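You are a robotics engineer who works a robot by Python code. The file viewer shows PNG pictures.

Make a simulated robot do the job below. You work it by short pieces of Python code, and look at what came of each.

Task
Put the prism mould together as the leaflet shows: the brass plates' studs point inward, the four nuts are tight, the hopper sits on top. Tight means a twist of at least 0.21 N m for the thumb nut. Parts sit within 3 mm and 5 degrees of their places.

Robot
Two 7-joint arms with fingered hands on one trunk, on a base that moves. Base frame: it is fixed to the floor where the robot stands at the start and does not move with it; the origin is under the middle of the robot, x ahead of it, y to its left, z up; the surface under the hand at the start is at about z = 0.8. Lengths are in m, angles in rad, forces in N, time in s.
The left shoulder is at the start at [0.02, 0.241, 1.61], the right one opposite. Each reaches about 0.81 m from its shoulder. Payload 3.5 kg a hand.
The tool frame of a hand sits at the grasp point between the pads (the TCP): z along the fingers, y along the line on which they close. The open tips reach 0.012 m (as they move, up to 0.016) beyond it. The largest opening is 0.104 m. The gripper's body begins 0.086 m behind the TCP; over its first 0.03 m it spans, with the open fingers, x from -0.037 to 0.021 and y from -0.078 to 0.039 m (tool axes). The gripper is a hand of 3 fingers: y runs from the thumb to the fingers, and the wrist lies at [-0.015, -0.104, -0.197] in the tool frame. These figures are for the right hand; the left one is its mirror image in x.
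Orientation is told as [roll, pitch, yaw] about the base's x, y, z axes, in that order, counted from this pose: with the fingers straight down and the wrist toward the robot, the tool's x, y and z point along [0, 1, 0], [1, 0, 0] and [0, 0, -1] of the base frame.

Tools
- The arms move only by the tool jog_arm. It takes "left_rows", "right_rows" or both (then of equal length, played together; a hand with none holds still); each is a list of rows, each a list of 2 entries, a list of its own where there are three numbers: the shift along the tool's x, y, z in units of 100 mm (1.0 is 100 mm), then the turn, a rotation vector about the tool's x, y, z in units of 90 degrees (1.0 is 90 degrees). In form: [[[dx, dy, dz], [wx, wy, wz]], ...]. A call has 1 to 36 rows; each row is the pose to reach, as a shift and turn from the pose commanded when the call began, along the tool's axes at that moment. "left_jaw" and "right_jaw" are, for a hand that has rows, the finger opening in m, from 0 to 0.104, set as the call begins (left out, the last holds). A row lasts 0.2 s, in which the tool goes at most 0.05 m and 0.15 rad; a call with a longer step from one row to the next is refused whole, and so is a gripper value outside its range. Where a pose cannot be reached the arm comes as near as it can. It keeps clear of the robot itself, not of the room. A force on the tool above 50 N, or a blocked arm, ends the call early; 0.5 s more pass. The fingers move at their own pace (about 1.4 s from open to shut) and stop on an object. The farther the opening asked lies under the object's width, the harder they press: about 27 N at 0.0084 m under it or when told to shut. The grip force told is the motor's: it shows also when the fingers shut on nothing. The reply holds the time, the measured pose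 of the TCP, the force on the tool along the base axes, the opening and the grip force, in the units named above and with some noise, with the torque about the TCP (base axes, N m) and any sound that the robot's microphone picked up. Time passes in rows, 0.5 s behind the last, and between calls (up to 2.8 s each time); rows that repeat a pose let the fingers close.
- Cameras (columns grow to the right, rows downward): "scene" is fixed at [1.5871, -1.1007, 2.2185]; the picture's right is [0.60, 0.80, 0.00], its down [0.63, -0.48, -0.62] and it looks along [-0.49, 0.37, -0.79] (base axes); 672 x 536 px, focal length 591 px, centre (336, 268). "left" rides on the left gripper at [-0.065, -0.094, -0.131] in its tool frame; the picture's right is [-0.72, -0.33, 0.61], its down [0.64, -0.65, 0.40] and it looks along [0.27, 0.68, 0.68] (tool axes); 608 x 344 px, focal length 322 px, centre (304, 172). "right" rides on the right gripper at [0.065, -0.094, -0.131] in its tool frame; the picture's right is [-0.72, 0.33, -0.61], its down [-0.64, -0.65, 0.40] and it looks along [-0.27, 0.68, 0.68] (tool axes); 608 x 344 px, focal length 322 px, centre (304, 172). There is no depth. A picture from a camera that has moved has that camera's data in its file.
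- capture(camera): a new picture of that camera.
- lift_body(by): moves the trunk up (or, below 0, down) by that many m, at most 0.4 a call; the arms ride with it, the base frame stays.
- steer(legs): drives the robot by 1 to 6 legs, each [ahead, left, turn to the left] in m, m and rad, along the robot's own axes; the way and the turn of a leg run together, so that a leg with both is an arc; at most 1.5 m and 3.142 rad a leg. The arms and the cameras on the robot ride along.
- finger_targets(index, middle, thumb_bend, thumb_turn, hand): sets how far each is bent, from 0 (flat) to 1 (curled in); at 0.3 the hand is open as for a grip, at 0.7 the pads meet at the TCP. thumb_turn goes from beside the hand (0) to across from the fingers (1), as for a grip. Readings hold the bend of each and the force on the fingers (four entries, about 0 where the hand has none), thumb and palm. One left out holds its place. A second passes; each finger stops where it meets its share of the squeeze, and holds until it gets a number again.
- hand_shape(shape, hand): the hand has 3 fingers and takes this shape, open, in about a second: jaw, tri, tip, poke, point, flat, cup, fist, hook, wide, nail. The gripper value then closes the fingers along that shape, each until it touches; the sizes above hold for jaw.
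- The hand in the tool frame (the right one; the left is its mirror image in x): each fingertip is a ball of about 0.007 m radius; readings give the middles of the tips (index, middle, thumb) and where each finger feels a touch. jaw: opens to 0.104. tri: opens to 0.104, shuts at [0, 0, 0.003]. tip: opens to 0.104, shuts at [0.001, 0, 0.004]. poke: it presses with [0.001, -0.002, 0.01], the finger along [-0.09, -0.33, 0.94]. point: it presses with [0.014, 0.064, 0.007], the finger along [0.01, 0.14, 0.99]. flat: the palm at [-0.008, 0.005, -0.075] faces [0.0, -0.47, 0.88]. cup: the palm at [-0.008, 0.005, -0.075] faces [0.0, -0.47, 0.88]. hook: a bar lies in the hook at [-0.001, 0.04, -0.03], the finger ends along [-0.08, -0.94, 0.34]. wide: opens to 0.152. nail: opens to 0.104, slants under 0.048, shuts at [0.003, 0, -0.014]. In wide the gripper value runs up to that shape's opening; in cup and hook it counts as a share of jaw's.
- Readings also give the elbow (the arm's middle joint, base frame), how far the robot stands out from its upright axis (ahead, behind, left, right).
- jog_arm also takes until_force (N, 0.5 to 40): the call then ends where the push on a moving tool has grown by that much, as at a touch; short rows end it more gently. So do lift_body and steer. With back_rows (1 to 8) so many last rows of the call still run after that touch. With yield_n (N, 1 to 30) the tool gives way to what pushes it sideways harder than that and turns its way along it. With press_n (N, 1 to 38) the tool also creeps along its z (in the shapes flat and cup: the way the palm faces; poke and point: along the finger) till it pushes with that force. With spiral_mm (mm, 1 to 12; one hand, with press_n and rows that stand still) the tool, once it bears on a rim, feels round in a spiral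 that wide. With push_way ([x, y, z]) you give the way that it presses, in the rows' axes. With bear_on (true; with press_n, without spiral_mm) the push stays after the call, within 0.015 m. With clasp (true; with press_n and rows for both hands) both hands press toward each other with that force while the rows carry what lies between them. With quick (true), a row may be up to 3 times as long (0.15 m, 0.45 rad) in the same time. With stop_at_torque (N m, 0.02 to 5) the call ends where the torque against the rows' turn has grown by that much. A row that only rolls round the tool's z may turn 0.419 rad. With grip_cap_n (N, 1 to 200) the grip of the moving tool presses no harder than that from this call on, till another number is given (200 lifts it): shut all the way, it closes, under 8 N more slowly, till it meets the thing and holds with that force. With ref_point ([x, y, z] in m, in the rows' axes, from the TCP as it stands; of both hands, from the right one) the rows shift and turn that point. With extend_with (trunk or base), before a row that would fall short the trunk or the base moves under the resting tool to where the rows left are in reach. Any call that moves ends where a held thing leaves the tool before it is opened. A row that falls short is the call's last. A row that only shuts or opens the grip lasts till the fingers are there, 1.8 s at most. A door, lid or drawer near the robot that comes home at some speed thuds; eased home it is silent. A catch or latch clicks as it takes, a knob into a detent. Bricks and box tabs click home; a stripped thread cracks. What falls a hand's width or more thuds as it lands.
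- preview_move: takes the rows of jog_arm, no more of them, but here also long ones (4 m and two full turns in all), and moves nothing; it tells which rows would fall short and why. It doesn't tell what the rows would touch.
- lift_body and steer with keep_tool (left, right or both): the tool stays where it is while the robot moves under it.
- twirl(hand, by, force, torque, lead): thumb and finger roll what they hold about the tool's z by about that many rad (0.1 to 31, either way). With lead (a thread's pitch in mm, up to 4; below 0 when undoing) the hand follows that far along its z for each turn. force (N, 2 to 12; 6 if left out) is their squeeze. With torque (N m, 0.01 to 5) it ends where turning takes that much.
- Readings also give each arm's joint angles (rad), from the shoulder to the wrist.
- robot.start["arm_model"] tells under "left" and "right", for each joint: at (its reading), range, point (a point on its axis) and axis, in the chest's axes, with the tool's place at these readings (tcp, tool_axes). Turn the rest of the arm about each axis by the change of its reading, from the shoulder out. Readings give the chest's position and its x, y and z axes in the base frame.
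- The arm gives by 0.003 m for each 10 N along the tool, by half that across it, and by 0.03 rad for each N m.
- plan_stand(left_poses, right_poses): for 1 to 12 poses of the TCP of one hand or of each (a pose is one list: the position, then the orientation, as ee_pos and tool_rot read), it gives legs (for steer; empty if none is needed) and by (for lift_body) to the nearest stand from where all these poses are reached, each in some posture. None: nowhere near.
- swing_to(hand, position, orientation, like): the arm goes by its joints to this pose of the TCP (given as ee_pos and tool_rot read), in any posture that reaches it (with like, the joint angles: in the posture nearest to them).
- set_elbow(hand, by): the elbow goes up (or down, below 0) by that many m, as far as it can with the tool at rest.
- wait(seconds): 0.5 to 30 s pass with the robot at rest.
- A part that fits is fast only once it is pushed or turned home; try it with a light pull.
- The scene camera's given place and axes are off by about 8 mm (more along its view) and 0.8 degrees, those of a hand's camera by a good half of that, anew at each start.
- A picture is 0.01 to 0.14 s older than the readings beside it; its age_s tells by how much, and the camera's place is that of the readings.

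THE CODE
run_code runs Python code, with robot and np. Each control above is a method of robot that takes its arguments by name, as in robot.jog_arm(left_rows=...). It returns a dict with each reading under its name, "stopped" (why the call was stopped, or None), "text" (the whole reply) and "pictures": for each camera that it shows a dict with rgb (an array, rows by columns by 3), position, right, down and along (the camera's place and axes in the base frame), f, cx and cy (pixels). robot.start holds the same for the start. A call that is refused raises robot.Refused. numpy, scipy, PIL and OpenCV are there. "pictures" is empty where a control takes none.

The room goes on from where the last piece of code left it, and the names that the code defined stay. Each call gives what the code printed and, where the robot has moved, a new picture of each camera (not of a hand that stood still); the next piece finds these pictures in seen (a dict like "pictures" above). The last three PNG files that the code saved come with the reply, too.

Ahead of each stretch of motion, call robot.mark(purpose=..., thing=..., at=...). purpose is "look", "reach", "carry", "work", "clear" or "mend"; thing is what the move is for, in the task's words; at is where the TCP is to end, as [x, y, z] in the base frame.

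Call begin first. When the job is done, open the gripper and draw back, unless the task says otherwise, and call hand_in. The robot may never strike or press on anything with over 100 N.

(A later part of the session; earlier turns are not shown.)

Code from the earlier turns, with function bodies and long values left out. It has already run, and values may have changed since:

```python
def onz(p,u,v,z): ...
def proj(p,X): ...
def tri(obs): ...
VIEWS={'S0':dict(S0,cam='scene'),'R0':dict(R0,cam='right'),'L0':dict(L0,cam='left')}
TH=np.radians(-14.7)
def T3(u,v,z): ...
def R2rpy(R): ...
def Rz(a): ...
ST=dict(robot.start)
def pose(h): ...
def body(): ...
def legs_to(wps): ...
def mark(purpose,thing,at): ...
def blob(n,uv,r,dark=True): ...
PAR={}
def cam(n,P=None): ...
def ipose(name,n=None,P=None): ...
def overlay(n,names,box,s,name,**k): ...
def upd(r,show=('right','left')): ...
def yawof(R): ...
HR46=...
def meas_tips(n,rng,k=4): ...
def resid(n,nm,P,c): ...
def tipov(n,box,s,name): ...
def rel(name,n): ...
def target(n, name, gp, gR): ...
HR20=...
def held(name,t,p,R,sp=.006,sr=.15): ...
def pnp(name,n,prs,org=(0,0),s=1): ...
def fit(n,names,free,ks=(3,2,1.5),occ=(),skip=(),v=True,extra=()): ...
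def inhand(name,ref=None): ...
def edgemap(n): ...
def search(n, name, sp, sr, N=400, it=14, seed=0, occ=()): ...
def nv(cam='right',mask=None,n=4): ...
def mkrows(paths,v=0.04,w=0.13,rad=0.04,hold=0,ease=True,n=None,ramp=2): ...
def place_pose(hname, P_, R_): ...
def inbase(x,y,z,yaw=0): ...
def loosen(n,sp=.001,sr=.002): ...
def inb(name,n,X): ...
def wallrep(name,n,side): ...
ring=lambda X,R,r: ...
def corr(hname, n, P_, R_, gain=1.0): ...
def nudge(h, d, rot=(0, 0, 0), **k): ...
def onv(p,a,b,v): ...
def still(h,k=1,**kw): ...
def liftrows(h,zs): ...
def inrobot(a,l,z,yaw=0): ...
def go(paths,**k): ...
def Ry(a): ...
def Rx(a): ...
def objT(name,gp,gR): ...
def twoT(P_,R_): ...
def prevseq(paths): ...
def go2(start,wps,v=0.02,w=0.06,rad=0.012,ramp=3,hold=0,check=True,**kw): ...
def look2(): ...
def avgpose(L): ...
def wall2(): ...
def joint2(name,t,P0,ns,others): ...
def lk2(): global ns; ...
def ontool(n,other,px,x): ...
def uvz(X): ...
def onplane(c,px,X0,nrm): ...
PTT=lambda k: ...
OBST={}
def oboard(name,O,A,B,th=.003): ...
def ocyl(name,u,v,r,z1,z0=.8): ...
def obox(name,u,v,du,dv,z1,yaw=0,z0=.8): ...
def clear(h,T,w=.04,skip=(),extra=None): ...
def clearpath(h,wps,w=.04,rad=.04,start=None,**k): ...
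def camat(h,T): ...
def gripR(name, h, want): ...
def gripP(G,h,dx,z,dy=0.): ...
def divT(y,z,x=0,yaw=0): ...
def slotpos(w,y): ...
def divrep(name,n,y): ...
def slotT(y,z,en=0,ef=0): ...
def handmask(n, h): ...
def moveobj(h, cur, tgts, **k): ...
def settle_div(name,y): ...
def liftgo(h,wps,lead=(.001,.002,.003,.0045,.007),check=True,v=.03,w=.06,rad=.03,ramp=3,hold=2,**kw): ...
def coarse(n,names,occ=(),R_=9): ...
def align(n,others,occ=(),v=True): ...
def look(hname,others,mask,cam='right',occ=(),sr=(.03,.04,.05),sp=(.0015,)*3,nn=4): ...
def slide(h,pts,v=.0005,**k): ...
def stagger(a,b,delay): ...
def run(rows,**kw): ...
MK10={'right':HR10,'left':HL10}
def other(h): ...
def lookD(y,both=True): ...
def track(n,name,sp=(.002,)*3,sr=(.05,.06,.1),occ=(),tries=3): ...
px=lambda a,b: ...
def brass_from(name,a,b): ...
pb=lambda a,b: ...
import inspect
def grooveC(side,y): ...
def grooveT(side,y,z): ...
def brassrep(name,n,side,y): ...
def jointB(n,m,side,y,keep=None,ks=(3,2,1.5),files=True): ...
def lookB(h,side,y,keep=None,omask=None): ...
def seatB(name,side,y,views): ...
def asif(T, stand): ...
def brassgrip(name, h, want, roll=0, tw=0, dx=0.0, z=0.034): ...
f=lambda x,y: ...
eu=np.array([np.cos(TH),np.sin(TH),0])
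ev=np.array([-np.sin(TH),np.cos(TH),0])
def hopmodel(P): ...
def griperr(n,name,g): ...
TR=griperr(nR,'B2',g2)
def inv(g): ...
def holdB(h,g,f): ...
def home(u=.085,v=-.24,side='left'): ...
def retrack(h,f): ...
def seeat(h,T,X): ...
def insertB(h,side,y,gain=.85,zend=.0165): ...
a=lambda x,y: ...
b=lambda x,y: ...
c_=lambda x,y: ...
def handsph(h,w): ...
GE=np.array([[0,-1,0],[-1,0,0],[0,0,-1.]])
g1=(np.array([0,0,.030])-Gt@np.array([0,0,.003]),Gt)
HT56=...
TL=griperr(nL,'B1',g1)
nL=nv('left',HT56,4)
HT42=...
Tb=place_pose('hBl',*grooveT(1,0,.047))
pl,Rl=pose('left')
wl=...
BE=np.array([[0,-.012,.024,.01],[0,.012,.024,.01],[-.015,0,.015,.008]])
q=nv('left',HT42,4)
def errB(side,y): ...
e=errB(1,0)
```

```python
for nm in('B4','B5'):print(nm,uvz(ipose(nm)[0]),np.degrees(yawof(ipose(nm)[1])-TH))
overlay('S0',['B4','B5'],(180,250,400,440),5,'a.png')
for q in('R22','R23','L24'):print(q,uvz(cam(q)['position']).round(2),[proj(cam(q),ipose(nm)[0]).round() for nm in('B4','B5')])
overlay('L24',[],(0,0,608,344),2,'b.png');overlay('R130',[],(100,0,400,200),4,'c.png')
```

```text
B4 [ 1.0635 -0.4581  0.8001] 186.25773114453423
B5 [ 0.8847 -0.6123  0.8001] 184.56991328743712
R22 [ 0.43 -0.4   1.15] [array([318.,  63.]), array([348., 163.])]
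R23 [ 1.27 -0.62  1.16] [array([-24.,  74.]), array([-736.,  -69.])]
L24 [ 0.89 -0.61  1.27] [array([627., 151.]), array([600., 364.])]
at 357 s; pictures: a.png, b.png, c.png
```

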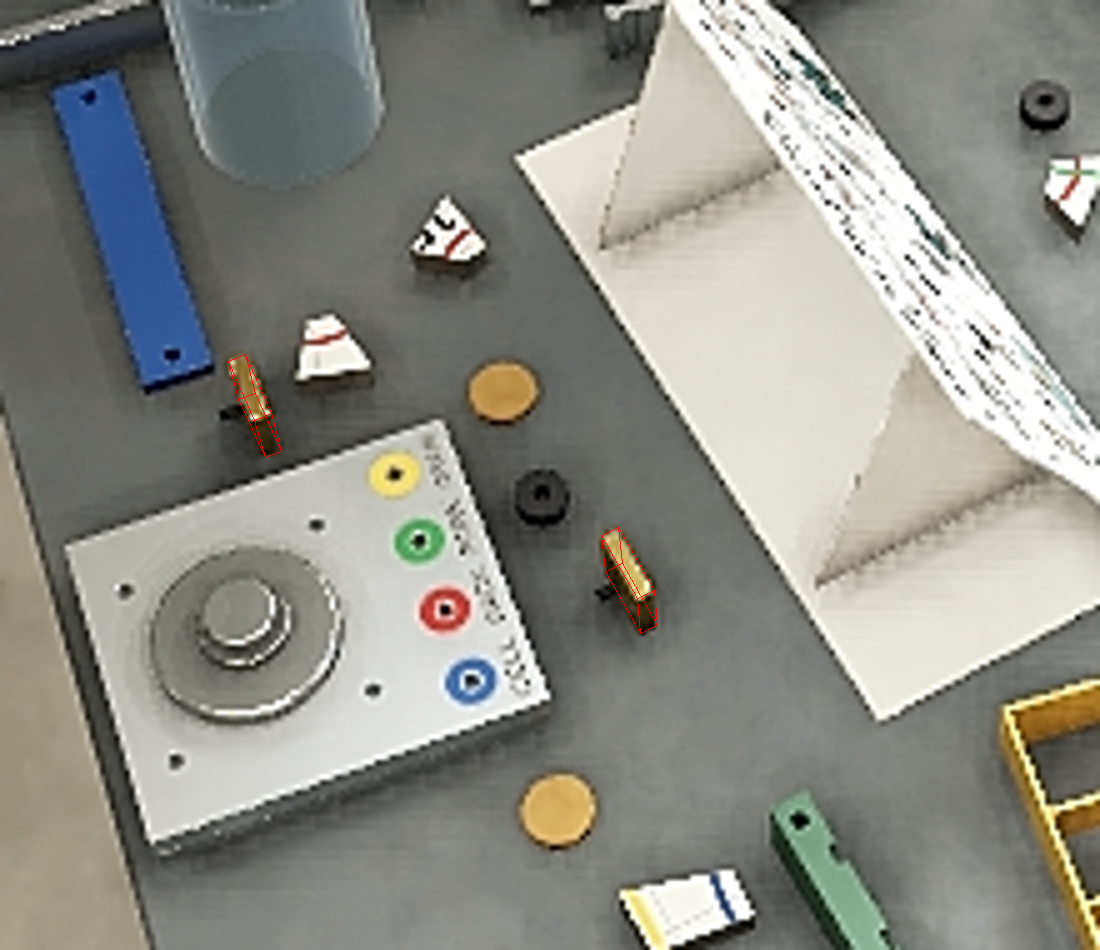

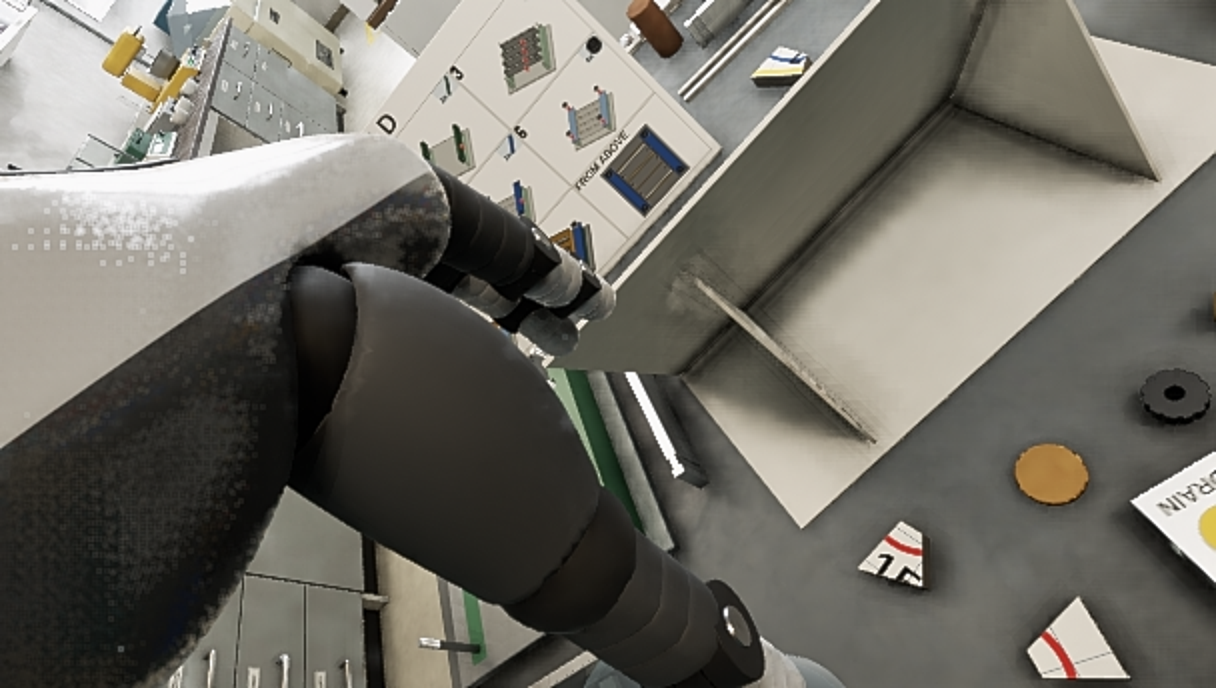

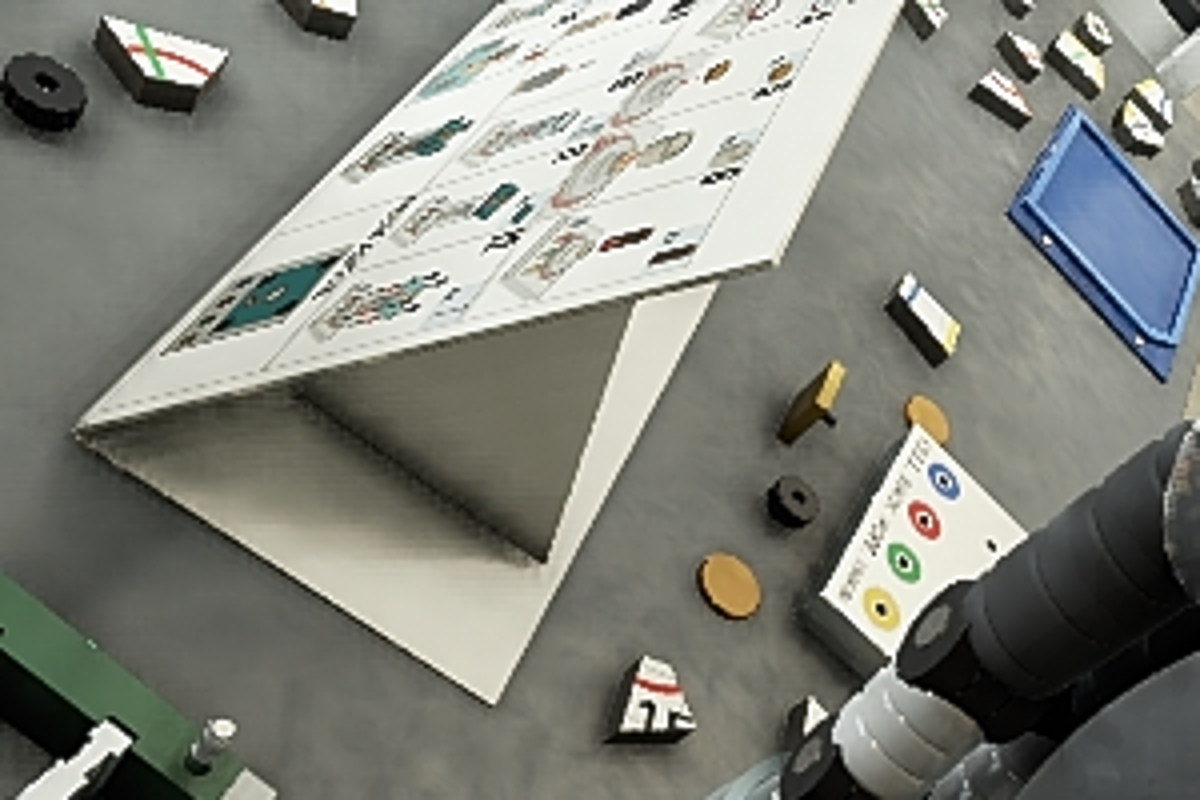

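```python
s_=lambda x,y:(cam('S0'),180+x/5,250+y/5)
X1,e=tri([s_(441,420),(cam('L24'),1131/2,501/2),(cam('R130'),100+820/4,593/4)]);print(uvz(X1),np.round(e,1).tolist())
X2=onz(*s_(65,548),X1[2]);X3=onz(*s_(550,697),X1[2]);X4=onz(*s_(155,842),X1[2]);print(uvz(X2),uvz(X3),uvz(X4))
cen=(X2+X3)/2;ax=(X3-X1);L_=np.linalg.norm(ax);W_=np.linalg.norm(X2-X1)
OBST['device']=(np.array([cen[0],cen[1],(.8+X1[2])/2]),Rz(np.arctan2(ax[1],ax[0])),np.array([L_/2,W_/2,(X1[2]-.8)/2]),0)
kn=onz(*s_(238,612),.85);print(uvz(kn));ocyl('devknob',*uvz(kn)[:2],.05,.856)
g_=onz(*s_(817,583),.801);print(uvz(g_));oboard('gus2',g_,onz(*s_(1040,478),.801)-g_,np.array([0,0,.14]))
Gt=GE;g5=(np.array([0,0,.031])-Gt@np.array([0,0,.003]),Gt);T5=objT('B5',*g5);print(np.degrees(R2rpy(T5[1])[2]-TH),clear('left',T5,.054))
g4=brassgrip('B4','right',90,0,-4,0,.035);T4=objT('B4',*g4);print(np.degrees(R2rpy(T4[1])[2]-TH),clear('right',T4,.03))
for stand in((.99,-1.01,90),(1.0,-1.0,85),(1.02,-1.02,90)):
    prevseq({'left':[asif(T5,stand)],'right':[asif(T4,stand)]})
```

```text
[ 0.9361 -0.5194  0.8271] [[0.5, -0.2], [0.7, 0.3], [0.2, 0.4]]
[ 0.9373 -0.7296  0.8271] [ 1.1152 -0.5198  0.8271] [ 1.1165 -0.7266  0.8271]
[ 1.0217 -0.6548  0.85  ]
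[ 1.0923 -0.3632  0.801 ]
4.569913287437105 [(0.0099, 'device', 2), (0.0404, 'devknob', 4), (0.0567, 'beaker', 17)]
100.25773114453423 [(0.0287, 'device', 11), (0.0425, 'gus2', 5), (0.0988, 'devknob', 12)]
every row is in reach
left fingertips at the last pose, as now bent (base frame): [[0.433, -0.264, 0.83], [0.446, -0.237, 0.893], [0.443, -0.212, 0.831]]
right fingertips at the last pose, as now bent (base frame): [[0.562, -0.444, 0.831], [0.561, -0.461, 0.831], [0.525, -0.448, 0.832]]
every row is in reach
left fingertips at the last pose, as now bent (base frame): [[0.425, -0.217, 0.83], [0.436, -0.189, 0.893], [0.43, -0.164, 0.831]]
right fingertips at the last pose, as now bent (base frame): [[0.57, -0.385, 0.831], [0.57, -0.402, 0.831], [0.533, -0.392, 0.832]]
every row is in reach
left fingertips at the last pose, as now bent (base frame): [[0.45, -0.237, 0.83], [0.463, -0.211, 0.893], [0.46, -0.185, 0.831]]
right fingertips at the last pose, as now bent (base frame): [[0.579, -0.418, 0.831], [0.578, -0.435, 0.831], [0.542, -0.421, 0.832]]
at 357 s; pictures: scene
```

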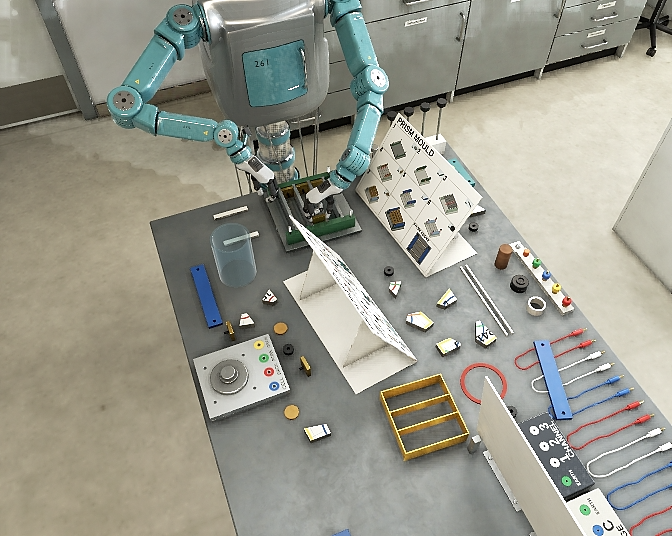

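```python
DR={'left':inrobot(.41,.12,1.04,-86),'right':inrobot(.45,-.12,1.04,12)}
pl,Rl=pose('left');wl=[(pl+[0,0,.003],Rl),(pl+[0,0,.06],Rl),DR['left']]
rl=mkrows({'left':wl},v=.03,w=.1,rad=.03,ramp=3);rl['left_rows']=liftrows('left',(.0005,.001))+rl['left_rows']
rr=mkrows({'right':[DR['right']]},v=.025,w=.1)
print(clearpath('left',wl,.054,rad=.03))
mark('clear','brass plate',DR['left'][0])
r=run(stagger(rl,rr,5),left_jaw=.054,right_jaw=.030)
m=nv('right',HR46+HR20,4);VIEWS[m]['mask']+=handmask(m,'left');seatB('K4',1,0,[m])
```

```text
[(0.0062, 'wall1', 10), (0.0384, 'post11', 12), (0.0495, 'post1-1', 2), (0.1005, 'leaf1', 11)]
t=361.4 stopped=None
 left: pos [ 0.4521 -0.2262  1.0394] uv [ 0.4947 -0.1041] rpy° [   0.11   -0.29 -100.27] F [-0.2, 0.2, 0.0] T [-0.02, -0.06, 0.04] w 0.0544 gf 0.1 ff [0.1, 0.0, 0.0, 0.0, 0.1, 0.0]
 right: pos [ 0.4347 -0.4687  1.0389] uv [ 0.5394 -0.343 ] rpy° [ 0.06  0.06 -2.18] F [0.5, -0.3, -0.5] T [-0.01, -0.03, 0.02] w 0.029 gf 0.1 ff [0.0, 0.0, 0.1, 0.1, 0.1, 0.0]
 extra {"left joints allow a turn about the tool's z of": [2.793, -2.967], "right joints allow a turn about the tool's z of": [1.92, -3.84]}
[('R156', 7)]
 right end: x -0.61 z 1.56 | left end: x -1.28 z 1.74 | y -0.08 (room 1.78) | lean x 0.2 y -0.2 stud -1
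at 361 s; pictures: scene, right, left, a.png
```

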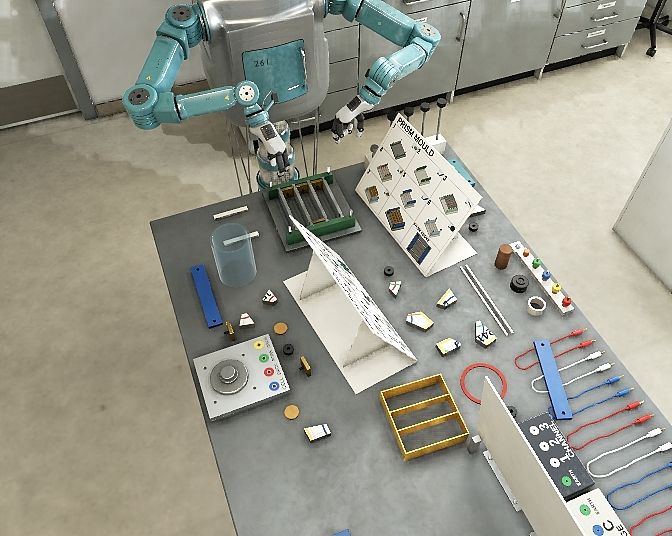

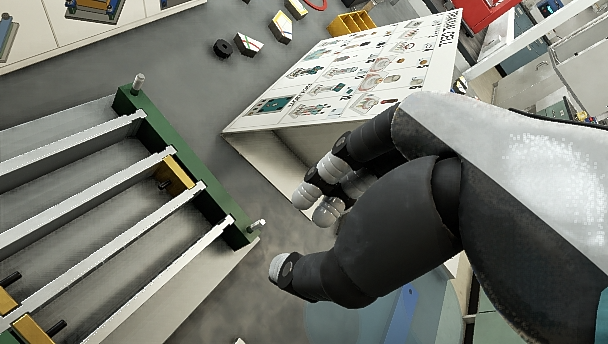

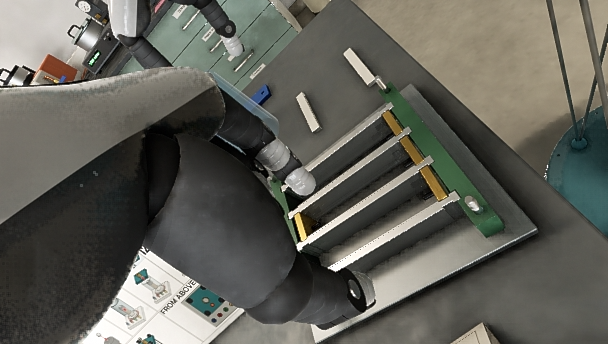

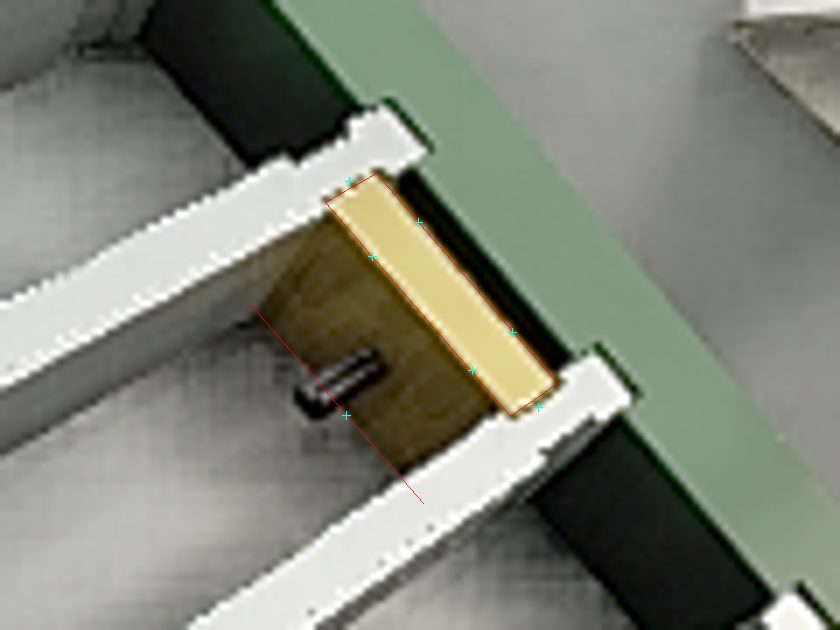

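```python
L=legs_to([(0.05,-0.75,0),(0.373,-1.075,90),(1.0,-1.02,90)]);print(np.round(L,3))
mark('reach','last two brass plates',T3(.88,-.61,1.04))
r=upd(robot.steer(legs=L));body()
nR=nv('right',HR46+HR20,4);nL=nv('left',HT56,4)
overlay(nR,['B4'],(0,0,608,344),2,'a.png');overlay(nL,['B5'],(250,100,608,344),3,'b.png')
```

```text
[[-0.04  -0.521 -0.009]
 [-0.002 -0.509  1.571]
 [ 0.055 -0.627  0.   ]]
t=371.4 stopped=None
 right: pos [ 0.9458 -0.8499  1.0383] uv [ 1.1305 -0.5821] rpy° [ 0.06 -0.06 86.8 ] F [-0.2, -0.6, 0.1] T [0.01, -0.04, 0.0] w 0.029 gf 0.1 ff [0.0, 0.0, 0.0, 0.0, 0.0, 0.0]
 left: pos [ 0.7033 -0.8289  1.041 ] uv [ 0.8906 -0.6233] rpy° [ -0.06  -0.46 -11.17] F [0.1, -0.3, 0.5] T [0.01, 0.01, -0.02] w 0.0544 gf 0.0 ff [0.0, 0.0, 0.1, 0.0, 0.0, 0.0]
 extra {'cut short': 'leg 2'}
base uv [ 1.0124 -1.032 ] hd 75.0 chest [ 1.0128 -1.0083] 1.293 [[0.2615, 0.9627, -0.069], [-0.9651, 0.262, -0.0008], [0.0173, 0.0668, 0.9976]] out [0.513, 0.24, 0.52, 0.484] trunk [-0.386, 0.368]
  right q [1.323, 0.73, -1.41, 2.162, 0.744, -1.417, 1.216] elbow [ 1.4372 -0.7575] 1.2163
  left q [1.091, 0.827, -1.052, 1.946, 1.585, -1.215, -0.538] elbow [ 0.5697 -0.7871] 1.1874
at 371 s; pictures: scene, right, left, a.png, b.png
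```

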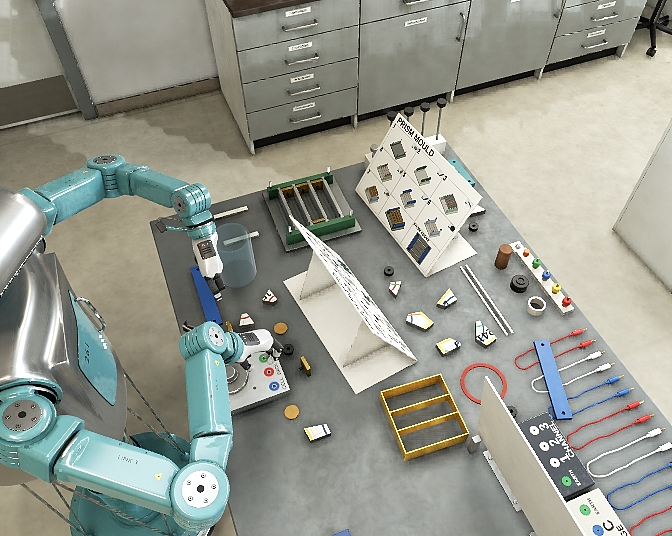

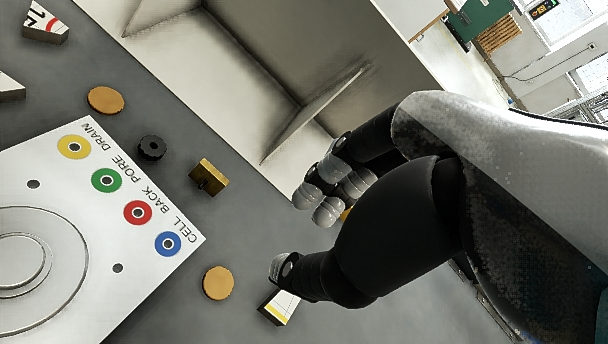

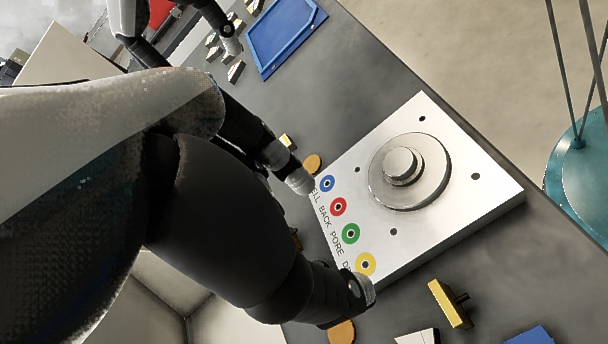

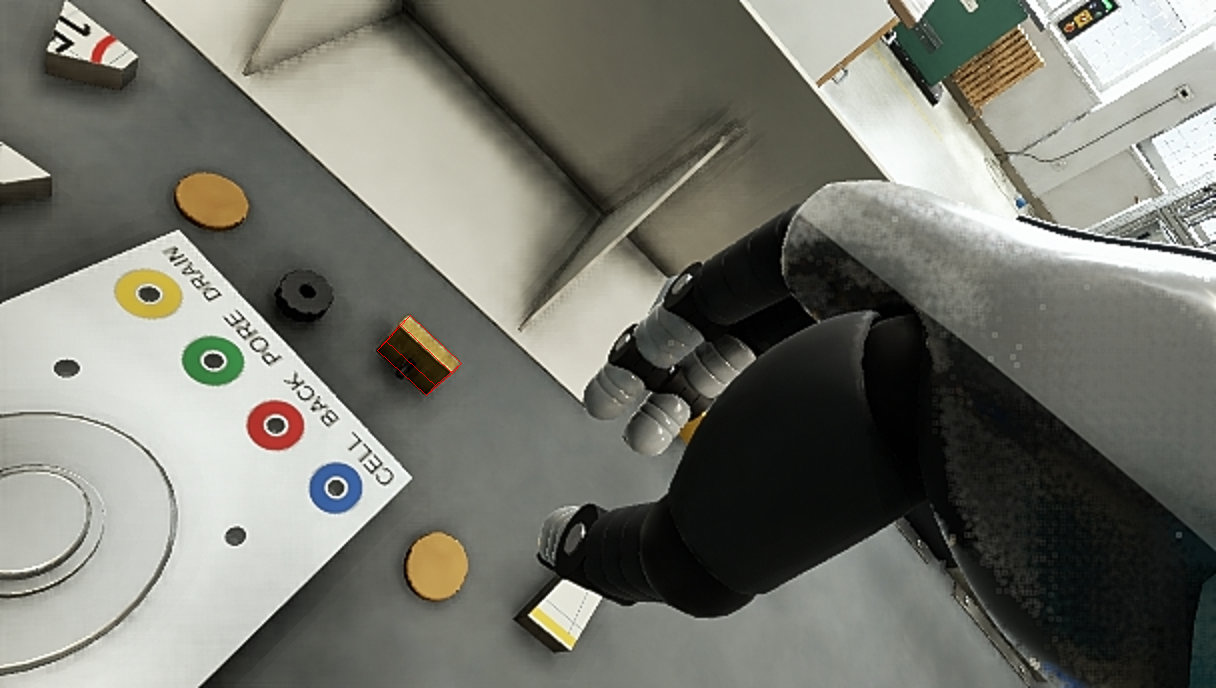

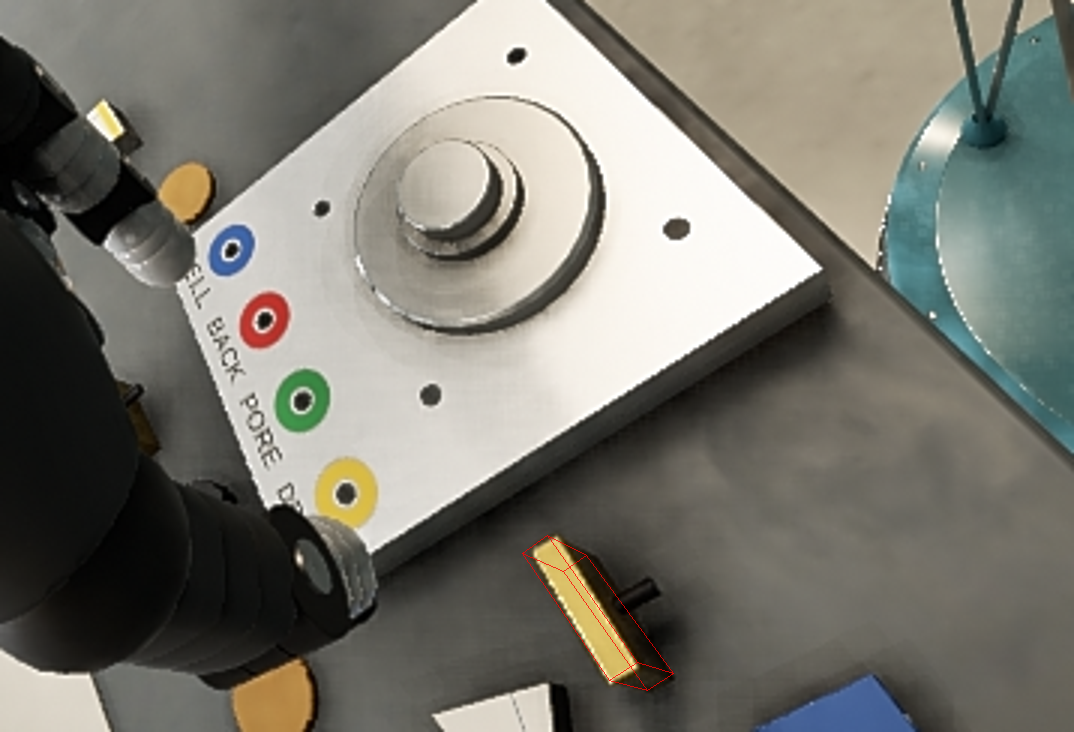

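```python
fit(nR,['B4'],['o.B4.']);fit(nL,['B5'],['o.B5.'])
print('N3',uvz(onz(cam(nR),*blob(nR,(153.5,145),3.5)[0],.817)))
T5=objT('B5',*g5);T4=objT('B4',*g4)
paths={'right':[(T4[0]+[0,0,.10]-ev*.015,T4[1]),(T4[0]+[0,0,.04],T4[1])],'left':[(T5[0]+[0,0,.10],T5[1]),(T5[0]+[0,0,.035],T5[1])]}
for h in paths:print(clearpath(h,paths[h],.054 if h=='left' else .03,rad=.04))
mark('reach','last two brass plates',T5[0]+[0,0,.035])
r=go(paths,v=.03,rad=.04,ramp=3,hold=2)
nR=nv('right',HR46+HR20,4);nL=nv('left',HT56,4)
fit(nR,['B4'],['o.B4.'],ks=(4,3,2,1.5));fit(nL,['B5'],['o.B5.'],ks=(4,3,2,1.5))
overlay(nR,['B4'],(170,170,340,330),5,'a.png',gam=.8);overlay(nL,['B5'],(280,160,450,330),5,'b.png',gam=.8)
```

```text
R157:B4 n10 med0.21 out0
L158:B5 n12 med0.42 out0
N3 [ 0.9932 -0.4833  0.817 ]
[(0.0438, 'gus2', 5), (0.0521, 'device', 10), (0.0988, 'leaf2', 14), (0.1384, 'devknob', 10)]
[(0.0354, 'device', 0), (0.0489, 'devknob', 2), (0.0788, 'beaker', 16)]
t=374.0 stopped=None
 right: pos [ 0.9133 -0.7156  0.8769] uv [ 1.065  -0.4604] rpy° [ 0.11  0.   86.34] F [-1.0, -0.2, -1.0] T [0.0, -0.03, -0.01] w 0.029 gf 0.1 ff [0.1, 0.1, 0.0, 0.1, 0.0, 0.1]
 left: pos [ 0.6995 -0.8173  0.8681] uv [ 0.884 -0.613] rpy° [ -0.11  -0.06 -14.5 ] F [0.4, 1.7, -0.4] T [0.02, 0.01, 0.0] w 0.0544 gf 0.1 ff [0.0, 0.0, 0.0, 0.1, 0.0, 0.0]
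 extra {'left_mean force': [-0.08, -0.15, -0.06], 'right_mean force': [0.14, 0.13, 0.5], "left joints allow a turn about the tool's z of": [2.443, -2.793], "right joints allow a turn about the tool's z of": [1.222, -0.524]}
R159:B4 n10 med0.36 out0
L160:B5 n13 med0.93 out0
at 374 s; pictures: scene, right, left, a.png, b.png
```

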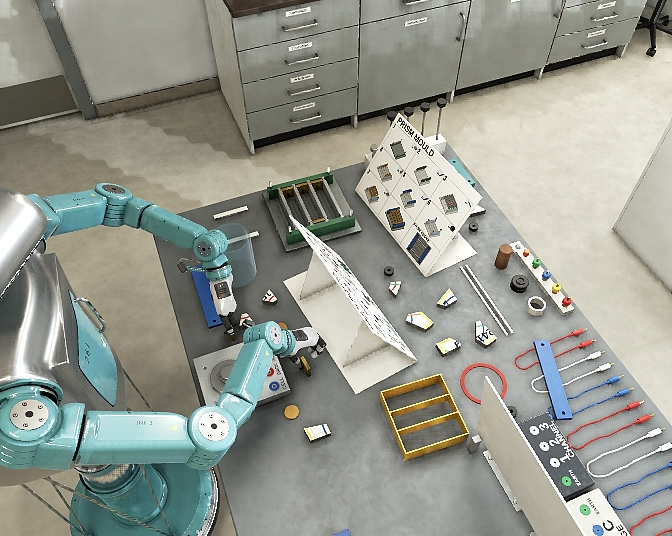

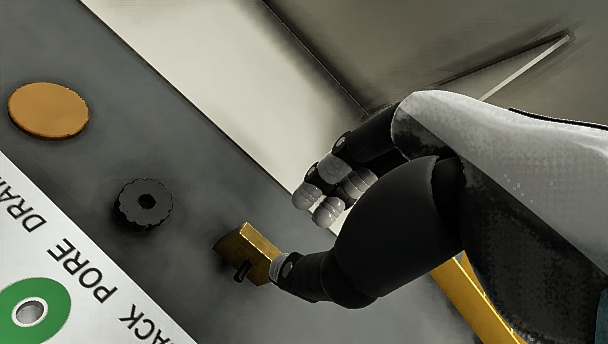

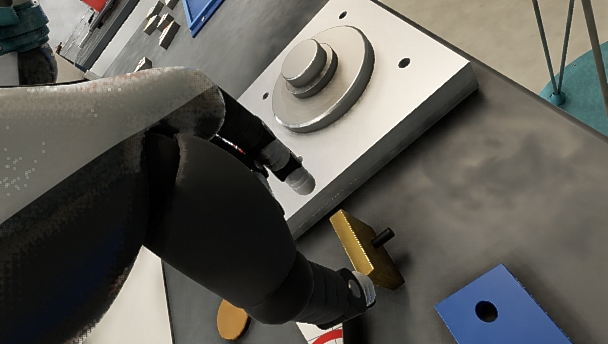

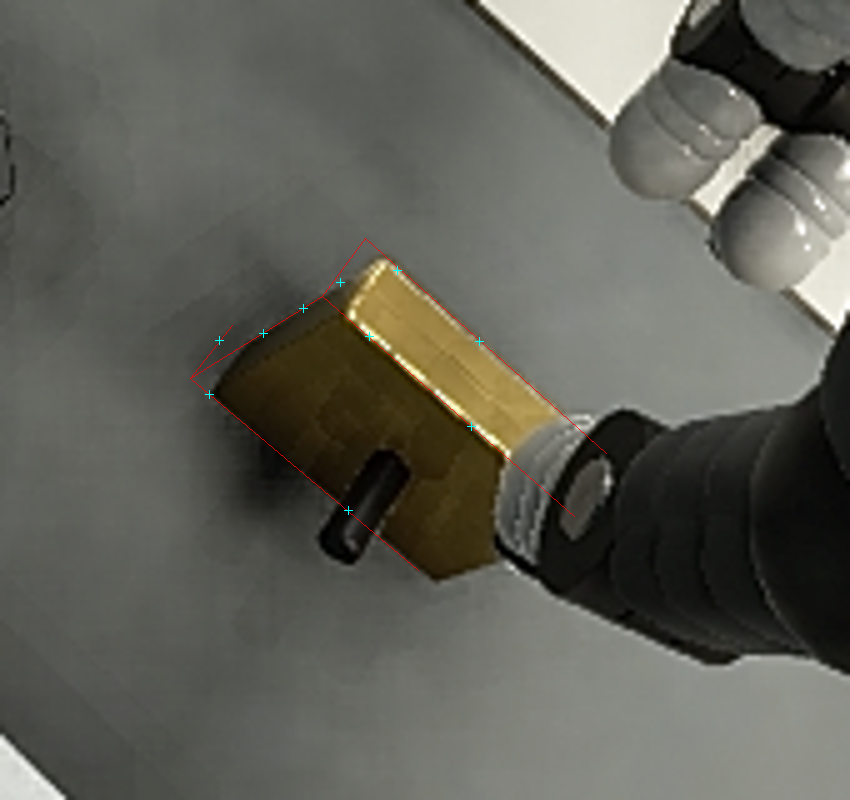

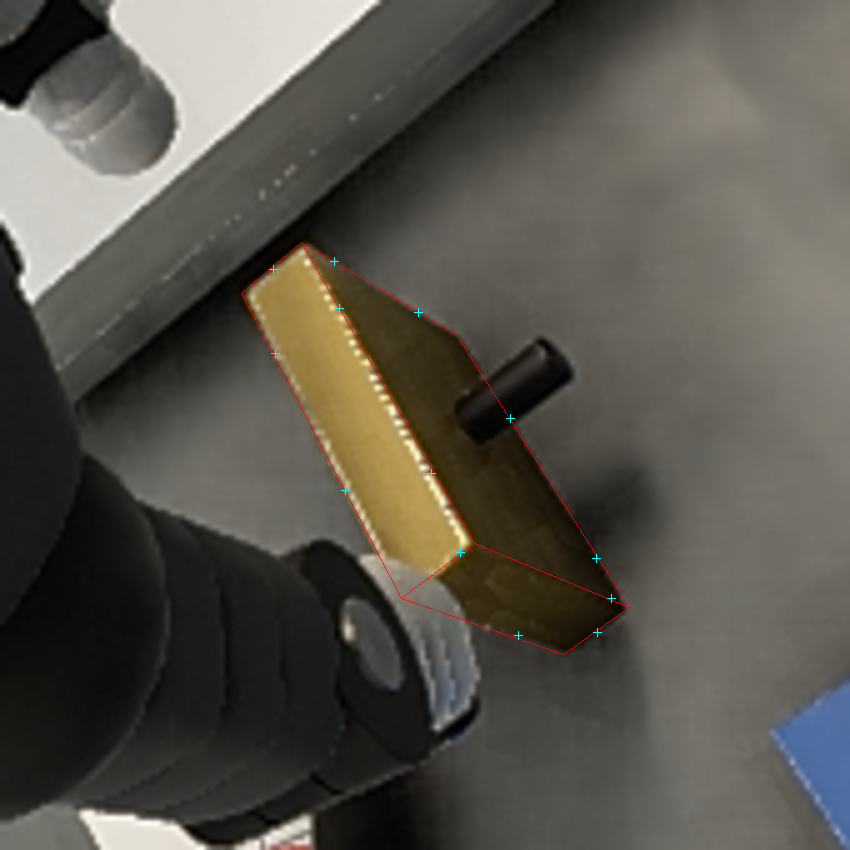

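```python
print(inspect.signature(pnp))
Lk,Wk,Hk=PAR['d.Lk']/2,PAR['d.Wk']/2,PAR['d.Hk']
pnp(nR,'B4',[((Lk,-Wk,Hk),(385,256)),((Lk,Wk,Hk),(344,314)),((Lk,Wk,0),(212,392)),((-Lk,Wk,0),(437,582))],(170,170),5)
fit(nR,['B4'],['o.B4.'],ks=(1.5,1.2));print(uvz(ipose('B4')[0]),np.degrees(yawof(ipose('B4')[1])-TH))
TR=target(nR,'B4',*g4);TL=target(nL,'B5',*g5)
mark('reach','last two brass plates',TL[0])
r=go({'right':[(TR[0]+[0,0,.022],TR[1]),TR],'left':[(TL[0]+[0,0,.02],TL[1]),TL]},v=.011,rad=.01,hold=2)
nR=nv('right',HR46+HR20,4);nL=nv('left',HT56,4)
fit(nR,['B4'],['o.B4.'],ks=(3,2,1.5));fit(nL,['B5'],['o.B5.'],ks=(4,3,2,1.5))
TR=griperr(nR,'B4',g4);TL=griperr(nL,'B5',g5)
overlay(nR,['B4'],(200,160,370,320),5,'a.png',gam=.8);overlay(nL,['B5'],(260,150,430,320),5,'b.png',gam=.8)
```

```text
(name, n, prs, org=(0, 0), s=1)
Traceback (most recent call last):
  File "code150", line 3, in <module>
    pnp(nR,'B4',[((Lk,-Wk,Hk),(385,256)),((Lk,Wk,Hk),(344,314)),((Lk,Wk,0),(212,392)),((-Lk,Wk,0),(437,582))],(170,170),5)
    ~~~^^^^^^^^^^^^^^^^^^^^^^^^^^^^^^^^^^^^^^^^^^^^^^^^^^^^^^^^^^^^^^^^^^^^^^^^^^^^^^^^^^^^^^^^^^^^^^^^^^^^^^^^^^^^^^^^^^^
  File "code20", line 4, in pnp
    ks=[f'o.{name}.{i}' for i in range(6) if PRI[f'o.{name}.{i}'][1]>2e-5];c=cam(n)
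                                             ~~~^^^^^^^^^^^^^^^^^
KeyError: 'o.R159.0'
at 374 s; pictures: none, as the robot has not moved
```

```python
pnp('B4',nR,[((Lk,-Wk,Hk),(385,256)),((Lk,Wk,Hk),(344,314)),((Lk,Wk,0),(212,392)),((-Lk,Wk,0),(437,582))],(170,170),5)
fit(nR,['B4'],['o.B4.'],ks=(1.5,1.2));print(uvz(ipose('B4')[0]),np.degrees(yawof(ipose('B4')[1])-TH))
TR=target(nR,'B4',*g4);TL=target(nL,'B5',*g5)
mark('reach','last two brass plates',TL[0])
r=go({'right':[(TR[0]+[0,0,.022],TR[1]),TR],'left':[(TL[0]+[0,0,.02],TL[1]),TL]},v=.011,rad=.01,hold=2)
nR=nv('right',HR46+HR20,4);nL=nv('left',HT56,4)
fit(nR,['B4'],['o.B4.'],ks=(3,2,1.5));fit(nL,['B5'],['o.B5.'],ks=(4,3,2,1.5))
TR=griperr(nR,'B4',g4);TL=griperr(nL,'B5',g5)
overlay(nR,['B4'],(200,160,370,320),5,'a.png',gam=.8);overlay(nL,['B5'],(260,150,430,320),5,'b.png',gam=.8)
```

```text
pnp 0.28
R159:B4 n11 med0.46 out0
[ 1.0653 -0.46    0.8001] 186.59783010400216
t=375.7 stopped=None
 right: pos [ 0.9129 -0.7146  0.8361] uv [ 1.0644 -0.4596] rpy° [ 0.11  0.06 85.77] F [-0.6, -0.4, -0.4] T [0.01, -0.02, -0.02] w 0.029 gf 0.2 ff [0.0, 0.0, 0.0, 0.1, 0.1, 0.0]
 left: pos [ 0.7002 -0.8164  0.8351] uv [ 0.8844 -0.612 ] rpy° [ -0.11  -0.06 -14.5 ] F [0.2, -0.5, -0.4] T [0.0, -0.02, 0.0] w 0.0544 gf 0.1 ff [0.0, 0.1, 0.0, 0.0, 0.1, 0.0]
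 extra {'left_mean force': [0.19, -0.18, 0.15], 'right_mean force': [0.05, 0.44, 0.16], "left joints allow a turn about the tool's z of": [2.443, -2.967], "right joints allow a turn about the tool's z of": [1.047, -0.524]}
R161:B4 n11 med0.41 out0
L162:B5 n10 med0.67 out0
B4 to go in tool mm [ 0.49  0.57 -0.85] [-0.03 -0.13  0.46]
B5 to go in tool mm [-1.59 -1.62 -0.28] [-0.04  0.05 -0.06]
at 376 s; pictures: scene, right, left, a.png, b.png
```

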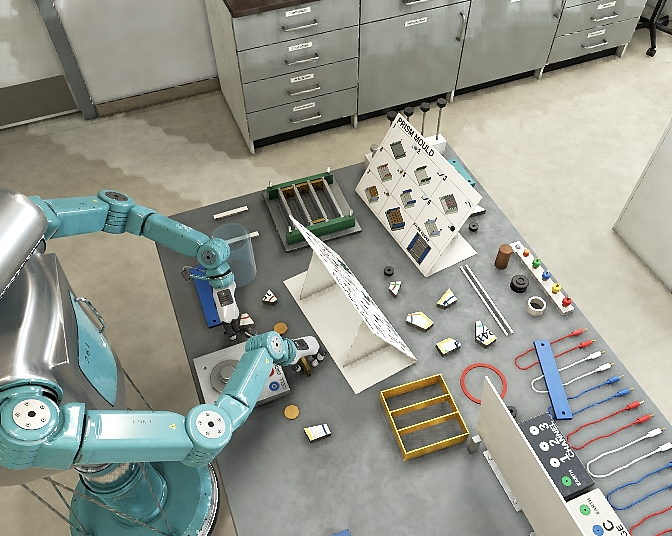

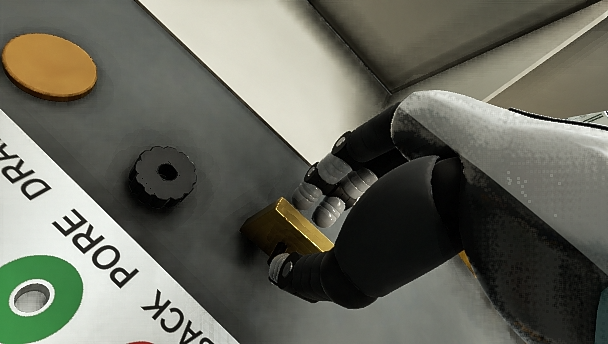

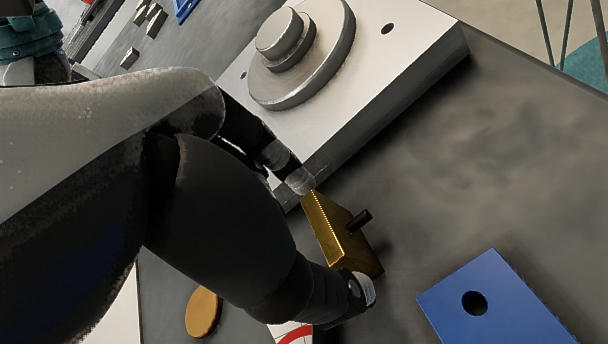

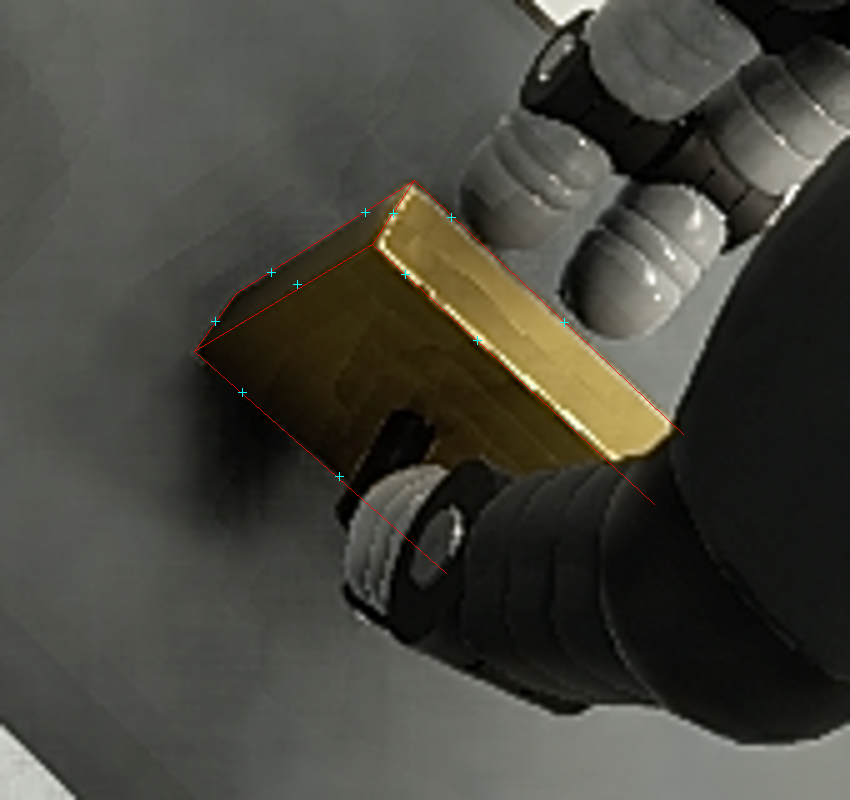

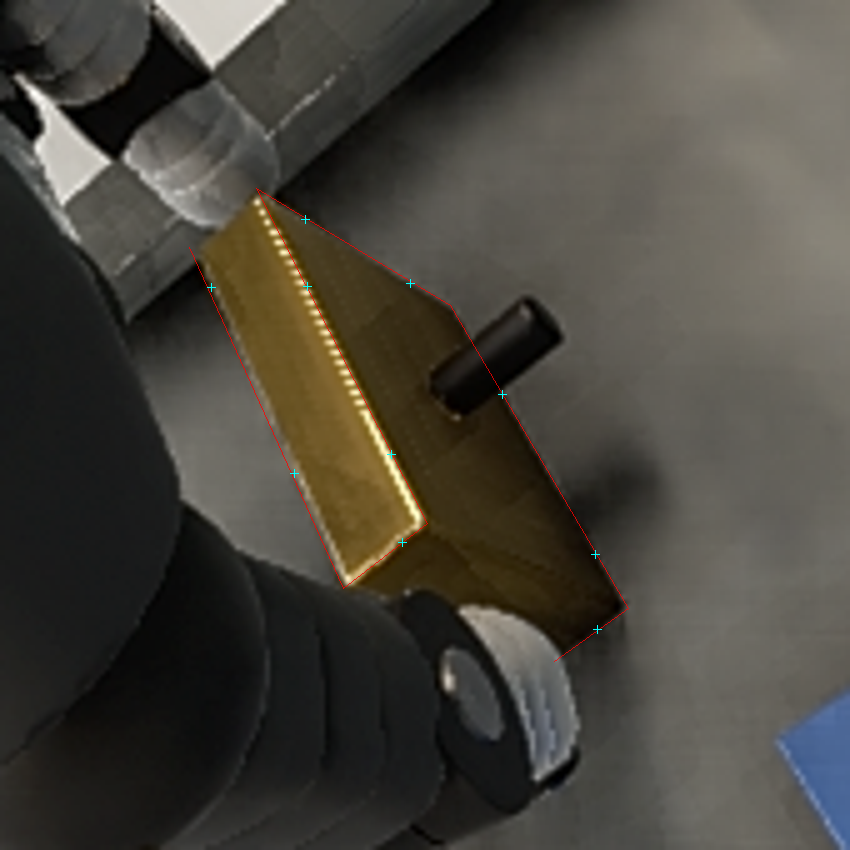

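```python
pl,Rl=pose('left')
r=go({'left':[(pl+Rl@np.array([-.0014,-.0008,0]),Rl)]},v=.002,ramp=1,check=False)
Z0=[[[0,0,0],[0,0,0]]]*2
r=upd(robot.jog_arm(left_rows=Z0,right_rows=Z0,left_jaw=0,right_jaw=0))
assert ST['left_finger forces'][4]>4 and ST['right_finger forces'][4]>3
zs=(.001,.003,.007,.013,.02,.025)
mark('carry','last two brass plates',pose('left')[0]+[0,0,.025])
r=run({'right_rows':liftrows('right',zs),'left_rows':liftrows('left',zs)})
kR=holdB('right',g4,'a.png');kL=holdB('left',g5,'b.png')
```

```text
t=376.4 stopped=None
 left: pos [ 0.6999 -0.8174  0.834 ] uv [ 0.8844 -0.613 ] rpy° [ -0.11  -0.06 -14.5 ] F [0.3, -0.1, -0.4] T [0.02, 0.01, -0.02] w 0.0544 gf 0.0 ff [0.1, 0.0, 0.0, 0.0, 0.1, 0.0]
 extra {"left joints allow a turn about the tool's z of": [2.443, -2.967]}
t=378.9 stopped=None
 right: pos [ 0.911  -0.7143  0.8357] uv [ 1.0624 -0.4597] rpy° [ 0.11  0.06 85.77] F [1.1, 0.1, -0.6] T [0.01, 0.01, 0.03] w 0.004 gf 12.9 ff [8.9, 4.3, 0.0, 0.0, 13.3, 0.0]
 left: pos [ 0.6999 -0.8172  0.8339] uv [ 0.8844 -0.6128] rpy° [ -0.11  -0.06 -14.5 ] F [-0.4, 0.1, 0.1] T [-0.05, -0.01, -0.03] w 0.0374 gf 8.8 ff [8.2, 0.0, 0.0, 0.1, 8.2, 0.1]
 extra {'left_mean force': [0.37, 0.01, 0.15], 'left_touch': [[0.0, 0.0205, 0.0037], None, [0.0004, -0.0229, 0.0033]], 'right_mean force': [0.01, 0.1, 0.24], 'right_touch': [[0.0063, 0.0036, 0.0037], [-0.0112, 0.0031, 0.0044], [-0.0005, -0.007, 0.0024]], "left joints allow a turn about the tool's z of": [2.443, -2.967], "right joints allow a turn about the tool's z of": [1.047, -0.524]}
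t=380.8 stopped=None
 right: pos [ 0.9145 -0.7151  0.8605] uv [ 1.066  -0.4596] rpy° [ 0.11  0.06 85.77] F [-0.2, 0.1, -0.4] T [0.01, 0.0, -0.01] w 0.004 gf 12.6 ff [8.8, 4.2, 0.0, 0.1, 13.1, 0.0]
 left: pos [ 0.6991 -0.8185  0.8604] uv [ 0.8839 -0.6143] rpy° [ -0.11  -0.06 -14.5 ] F [0.4, -1.1, -1.5] T [-0.04, 0.02, -0.04] w 0.0371 gf 8.9 ff [8.1, 0.1, 0.0, 0.1, 8.1, 0.0]
 extra {'left_touch': [[-0.0001, 0.0198, 0.0046], None, [0.0, -0.0231, 0.0036]], 'right_touch': [[0.0065, 0.0026, 0.0037], [-0.0112, 0.003, 0.004], [0.0005, -0.0073, 0.0023]], "left joints allow a turn about the tool's z of": [2.443, -2.793], "right joints allow a turn about the tool's z of": [1.047, -0.524]}
R163 score 0.025 n9 good 9 med 0.35 hBr in tool mm [ 0.01 -0.03 35.86] rot° about tool axes [-1.91  0.3  -4.02]
L164 score 0.030 n13 good 12 med 0.43 hBl in tool mm [ 0.75 -0.08 35.76] rot° about tool axes [ 1.8   0.16 -0.01]
at 381 s; pictures: scene, right, left, a.png, b.png
```

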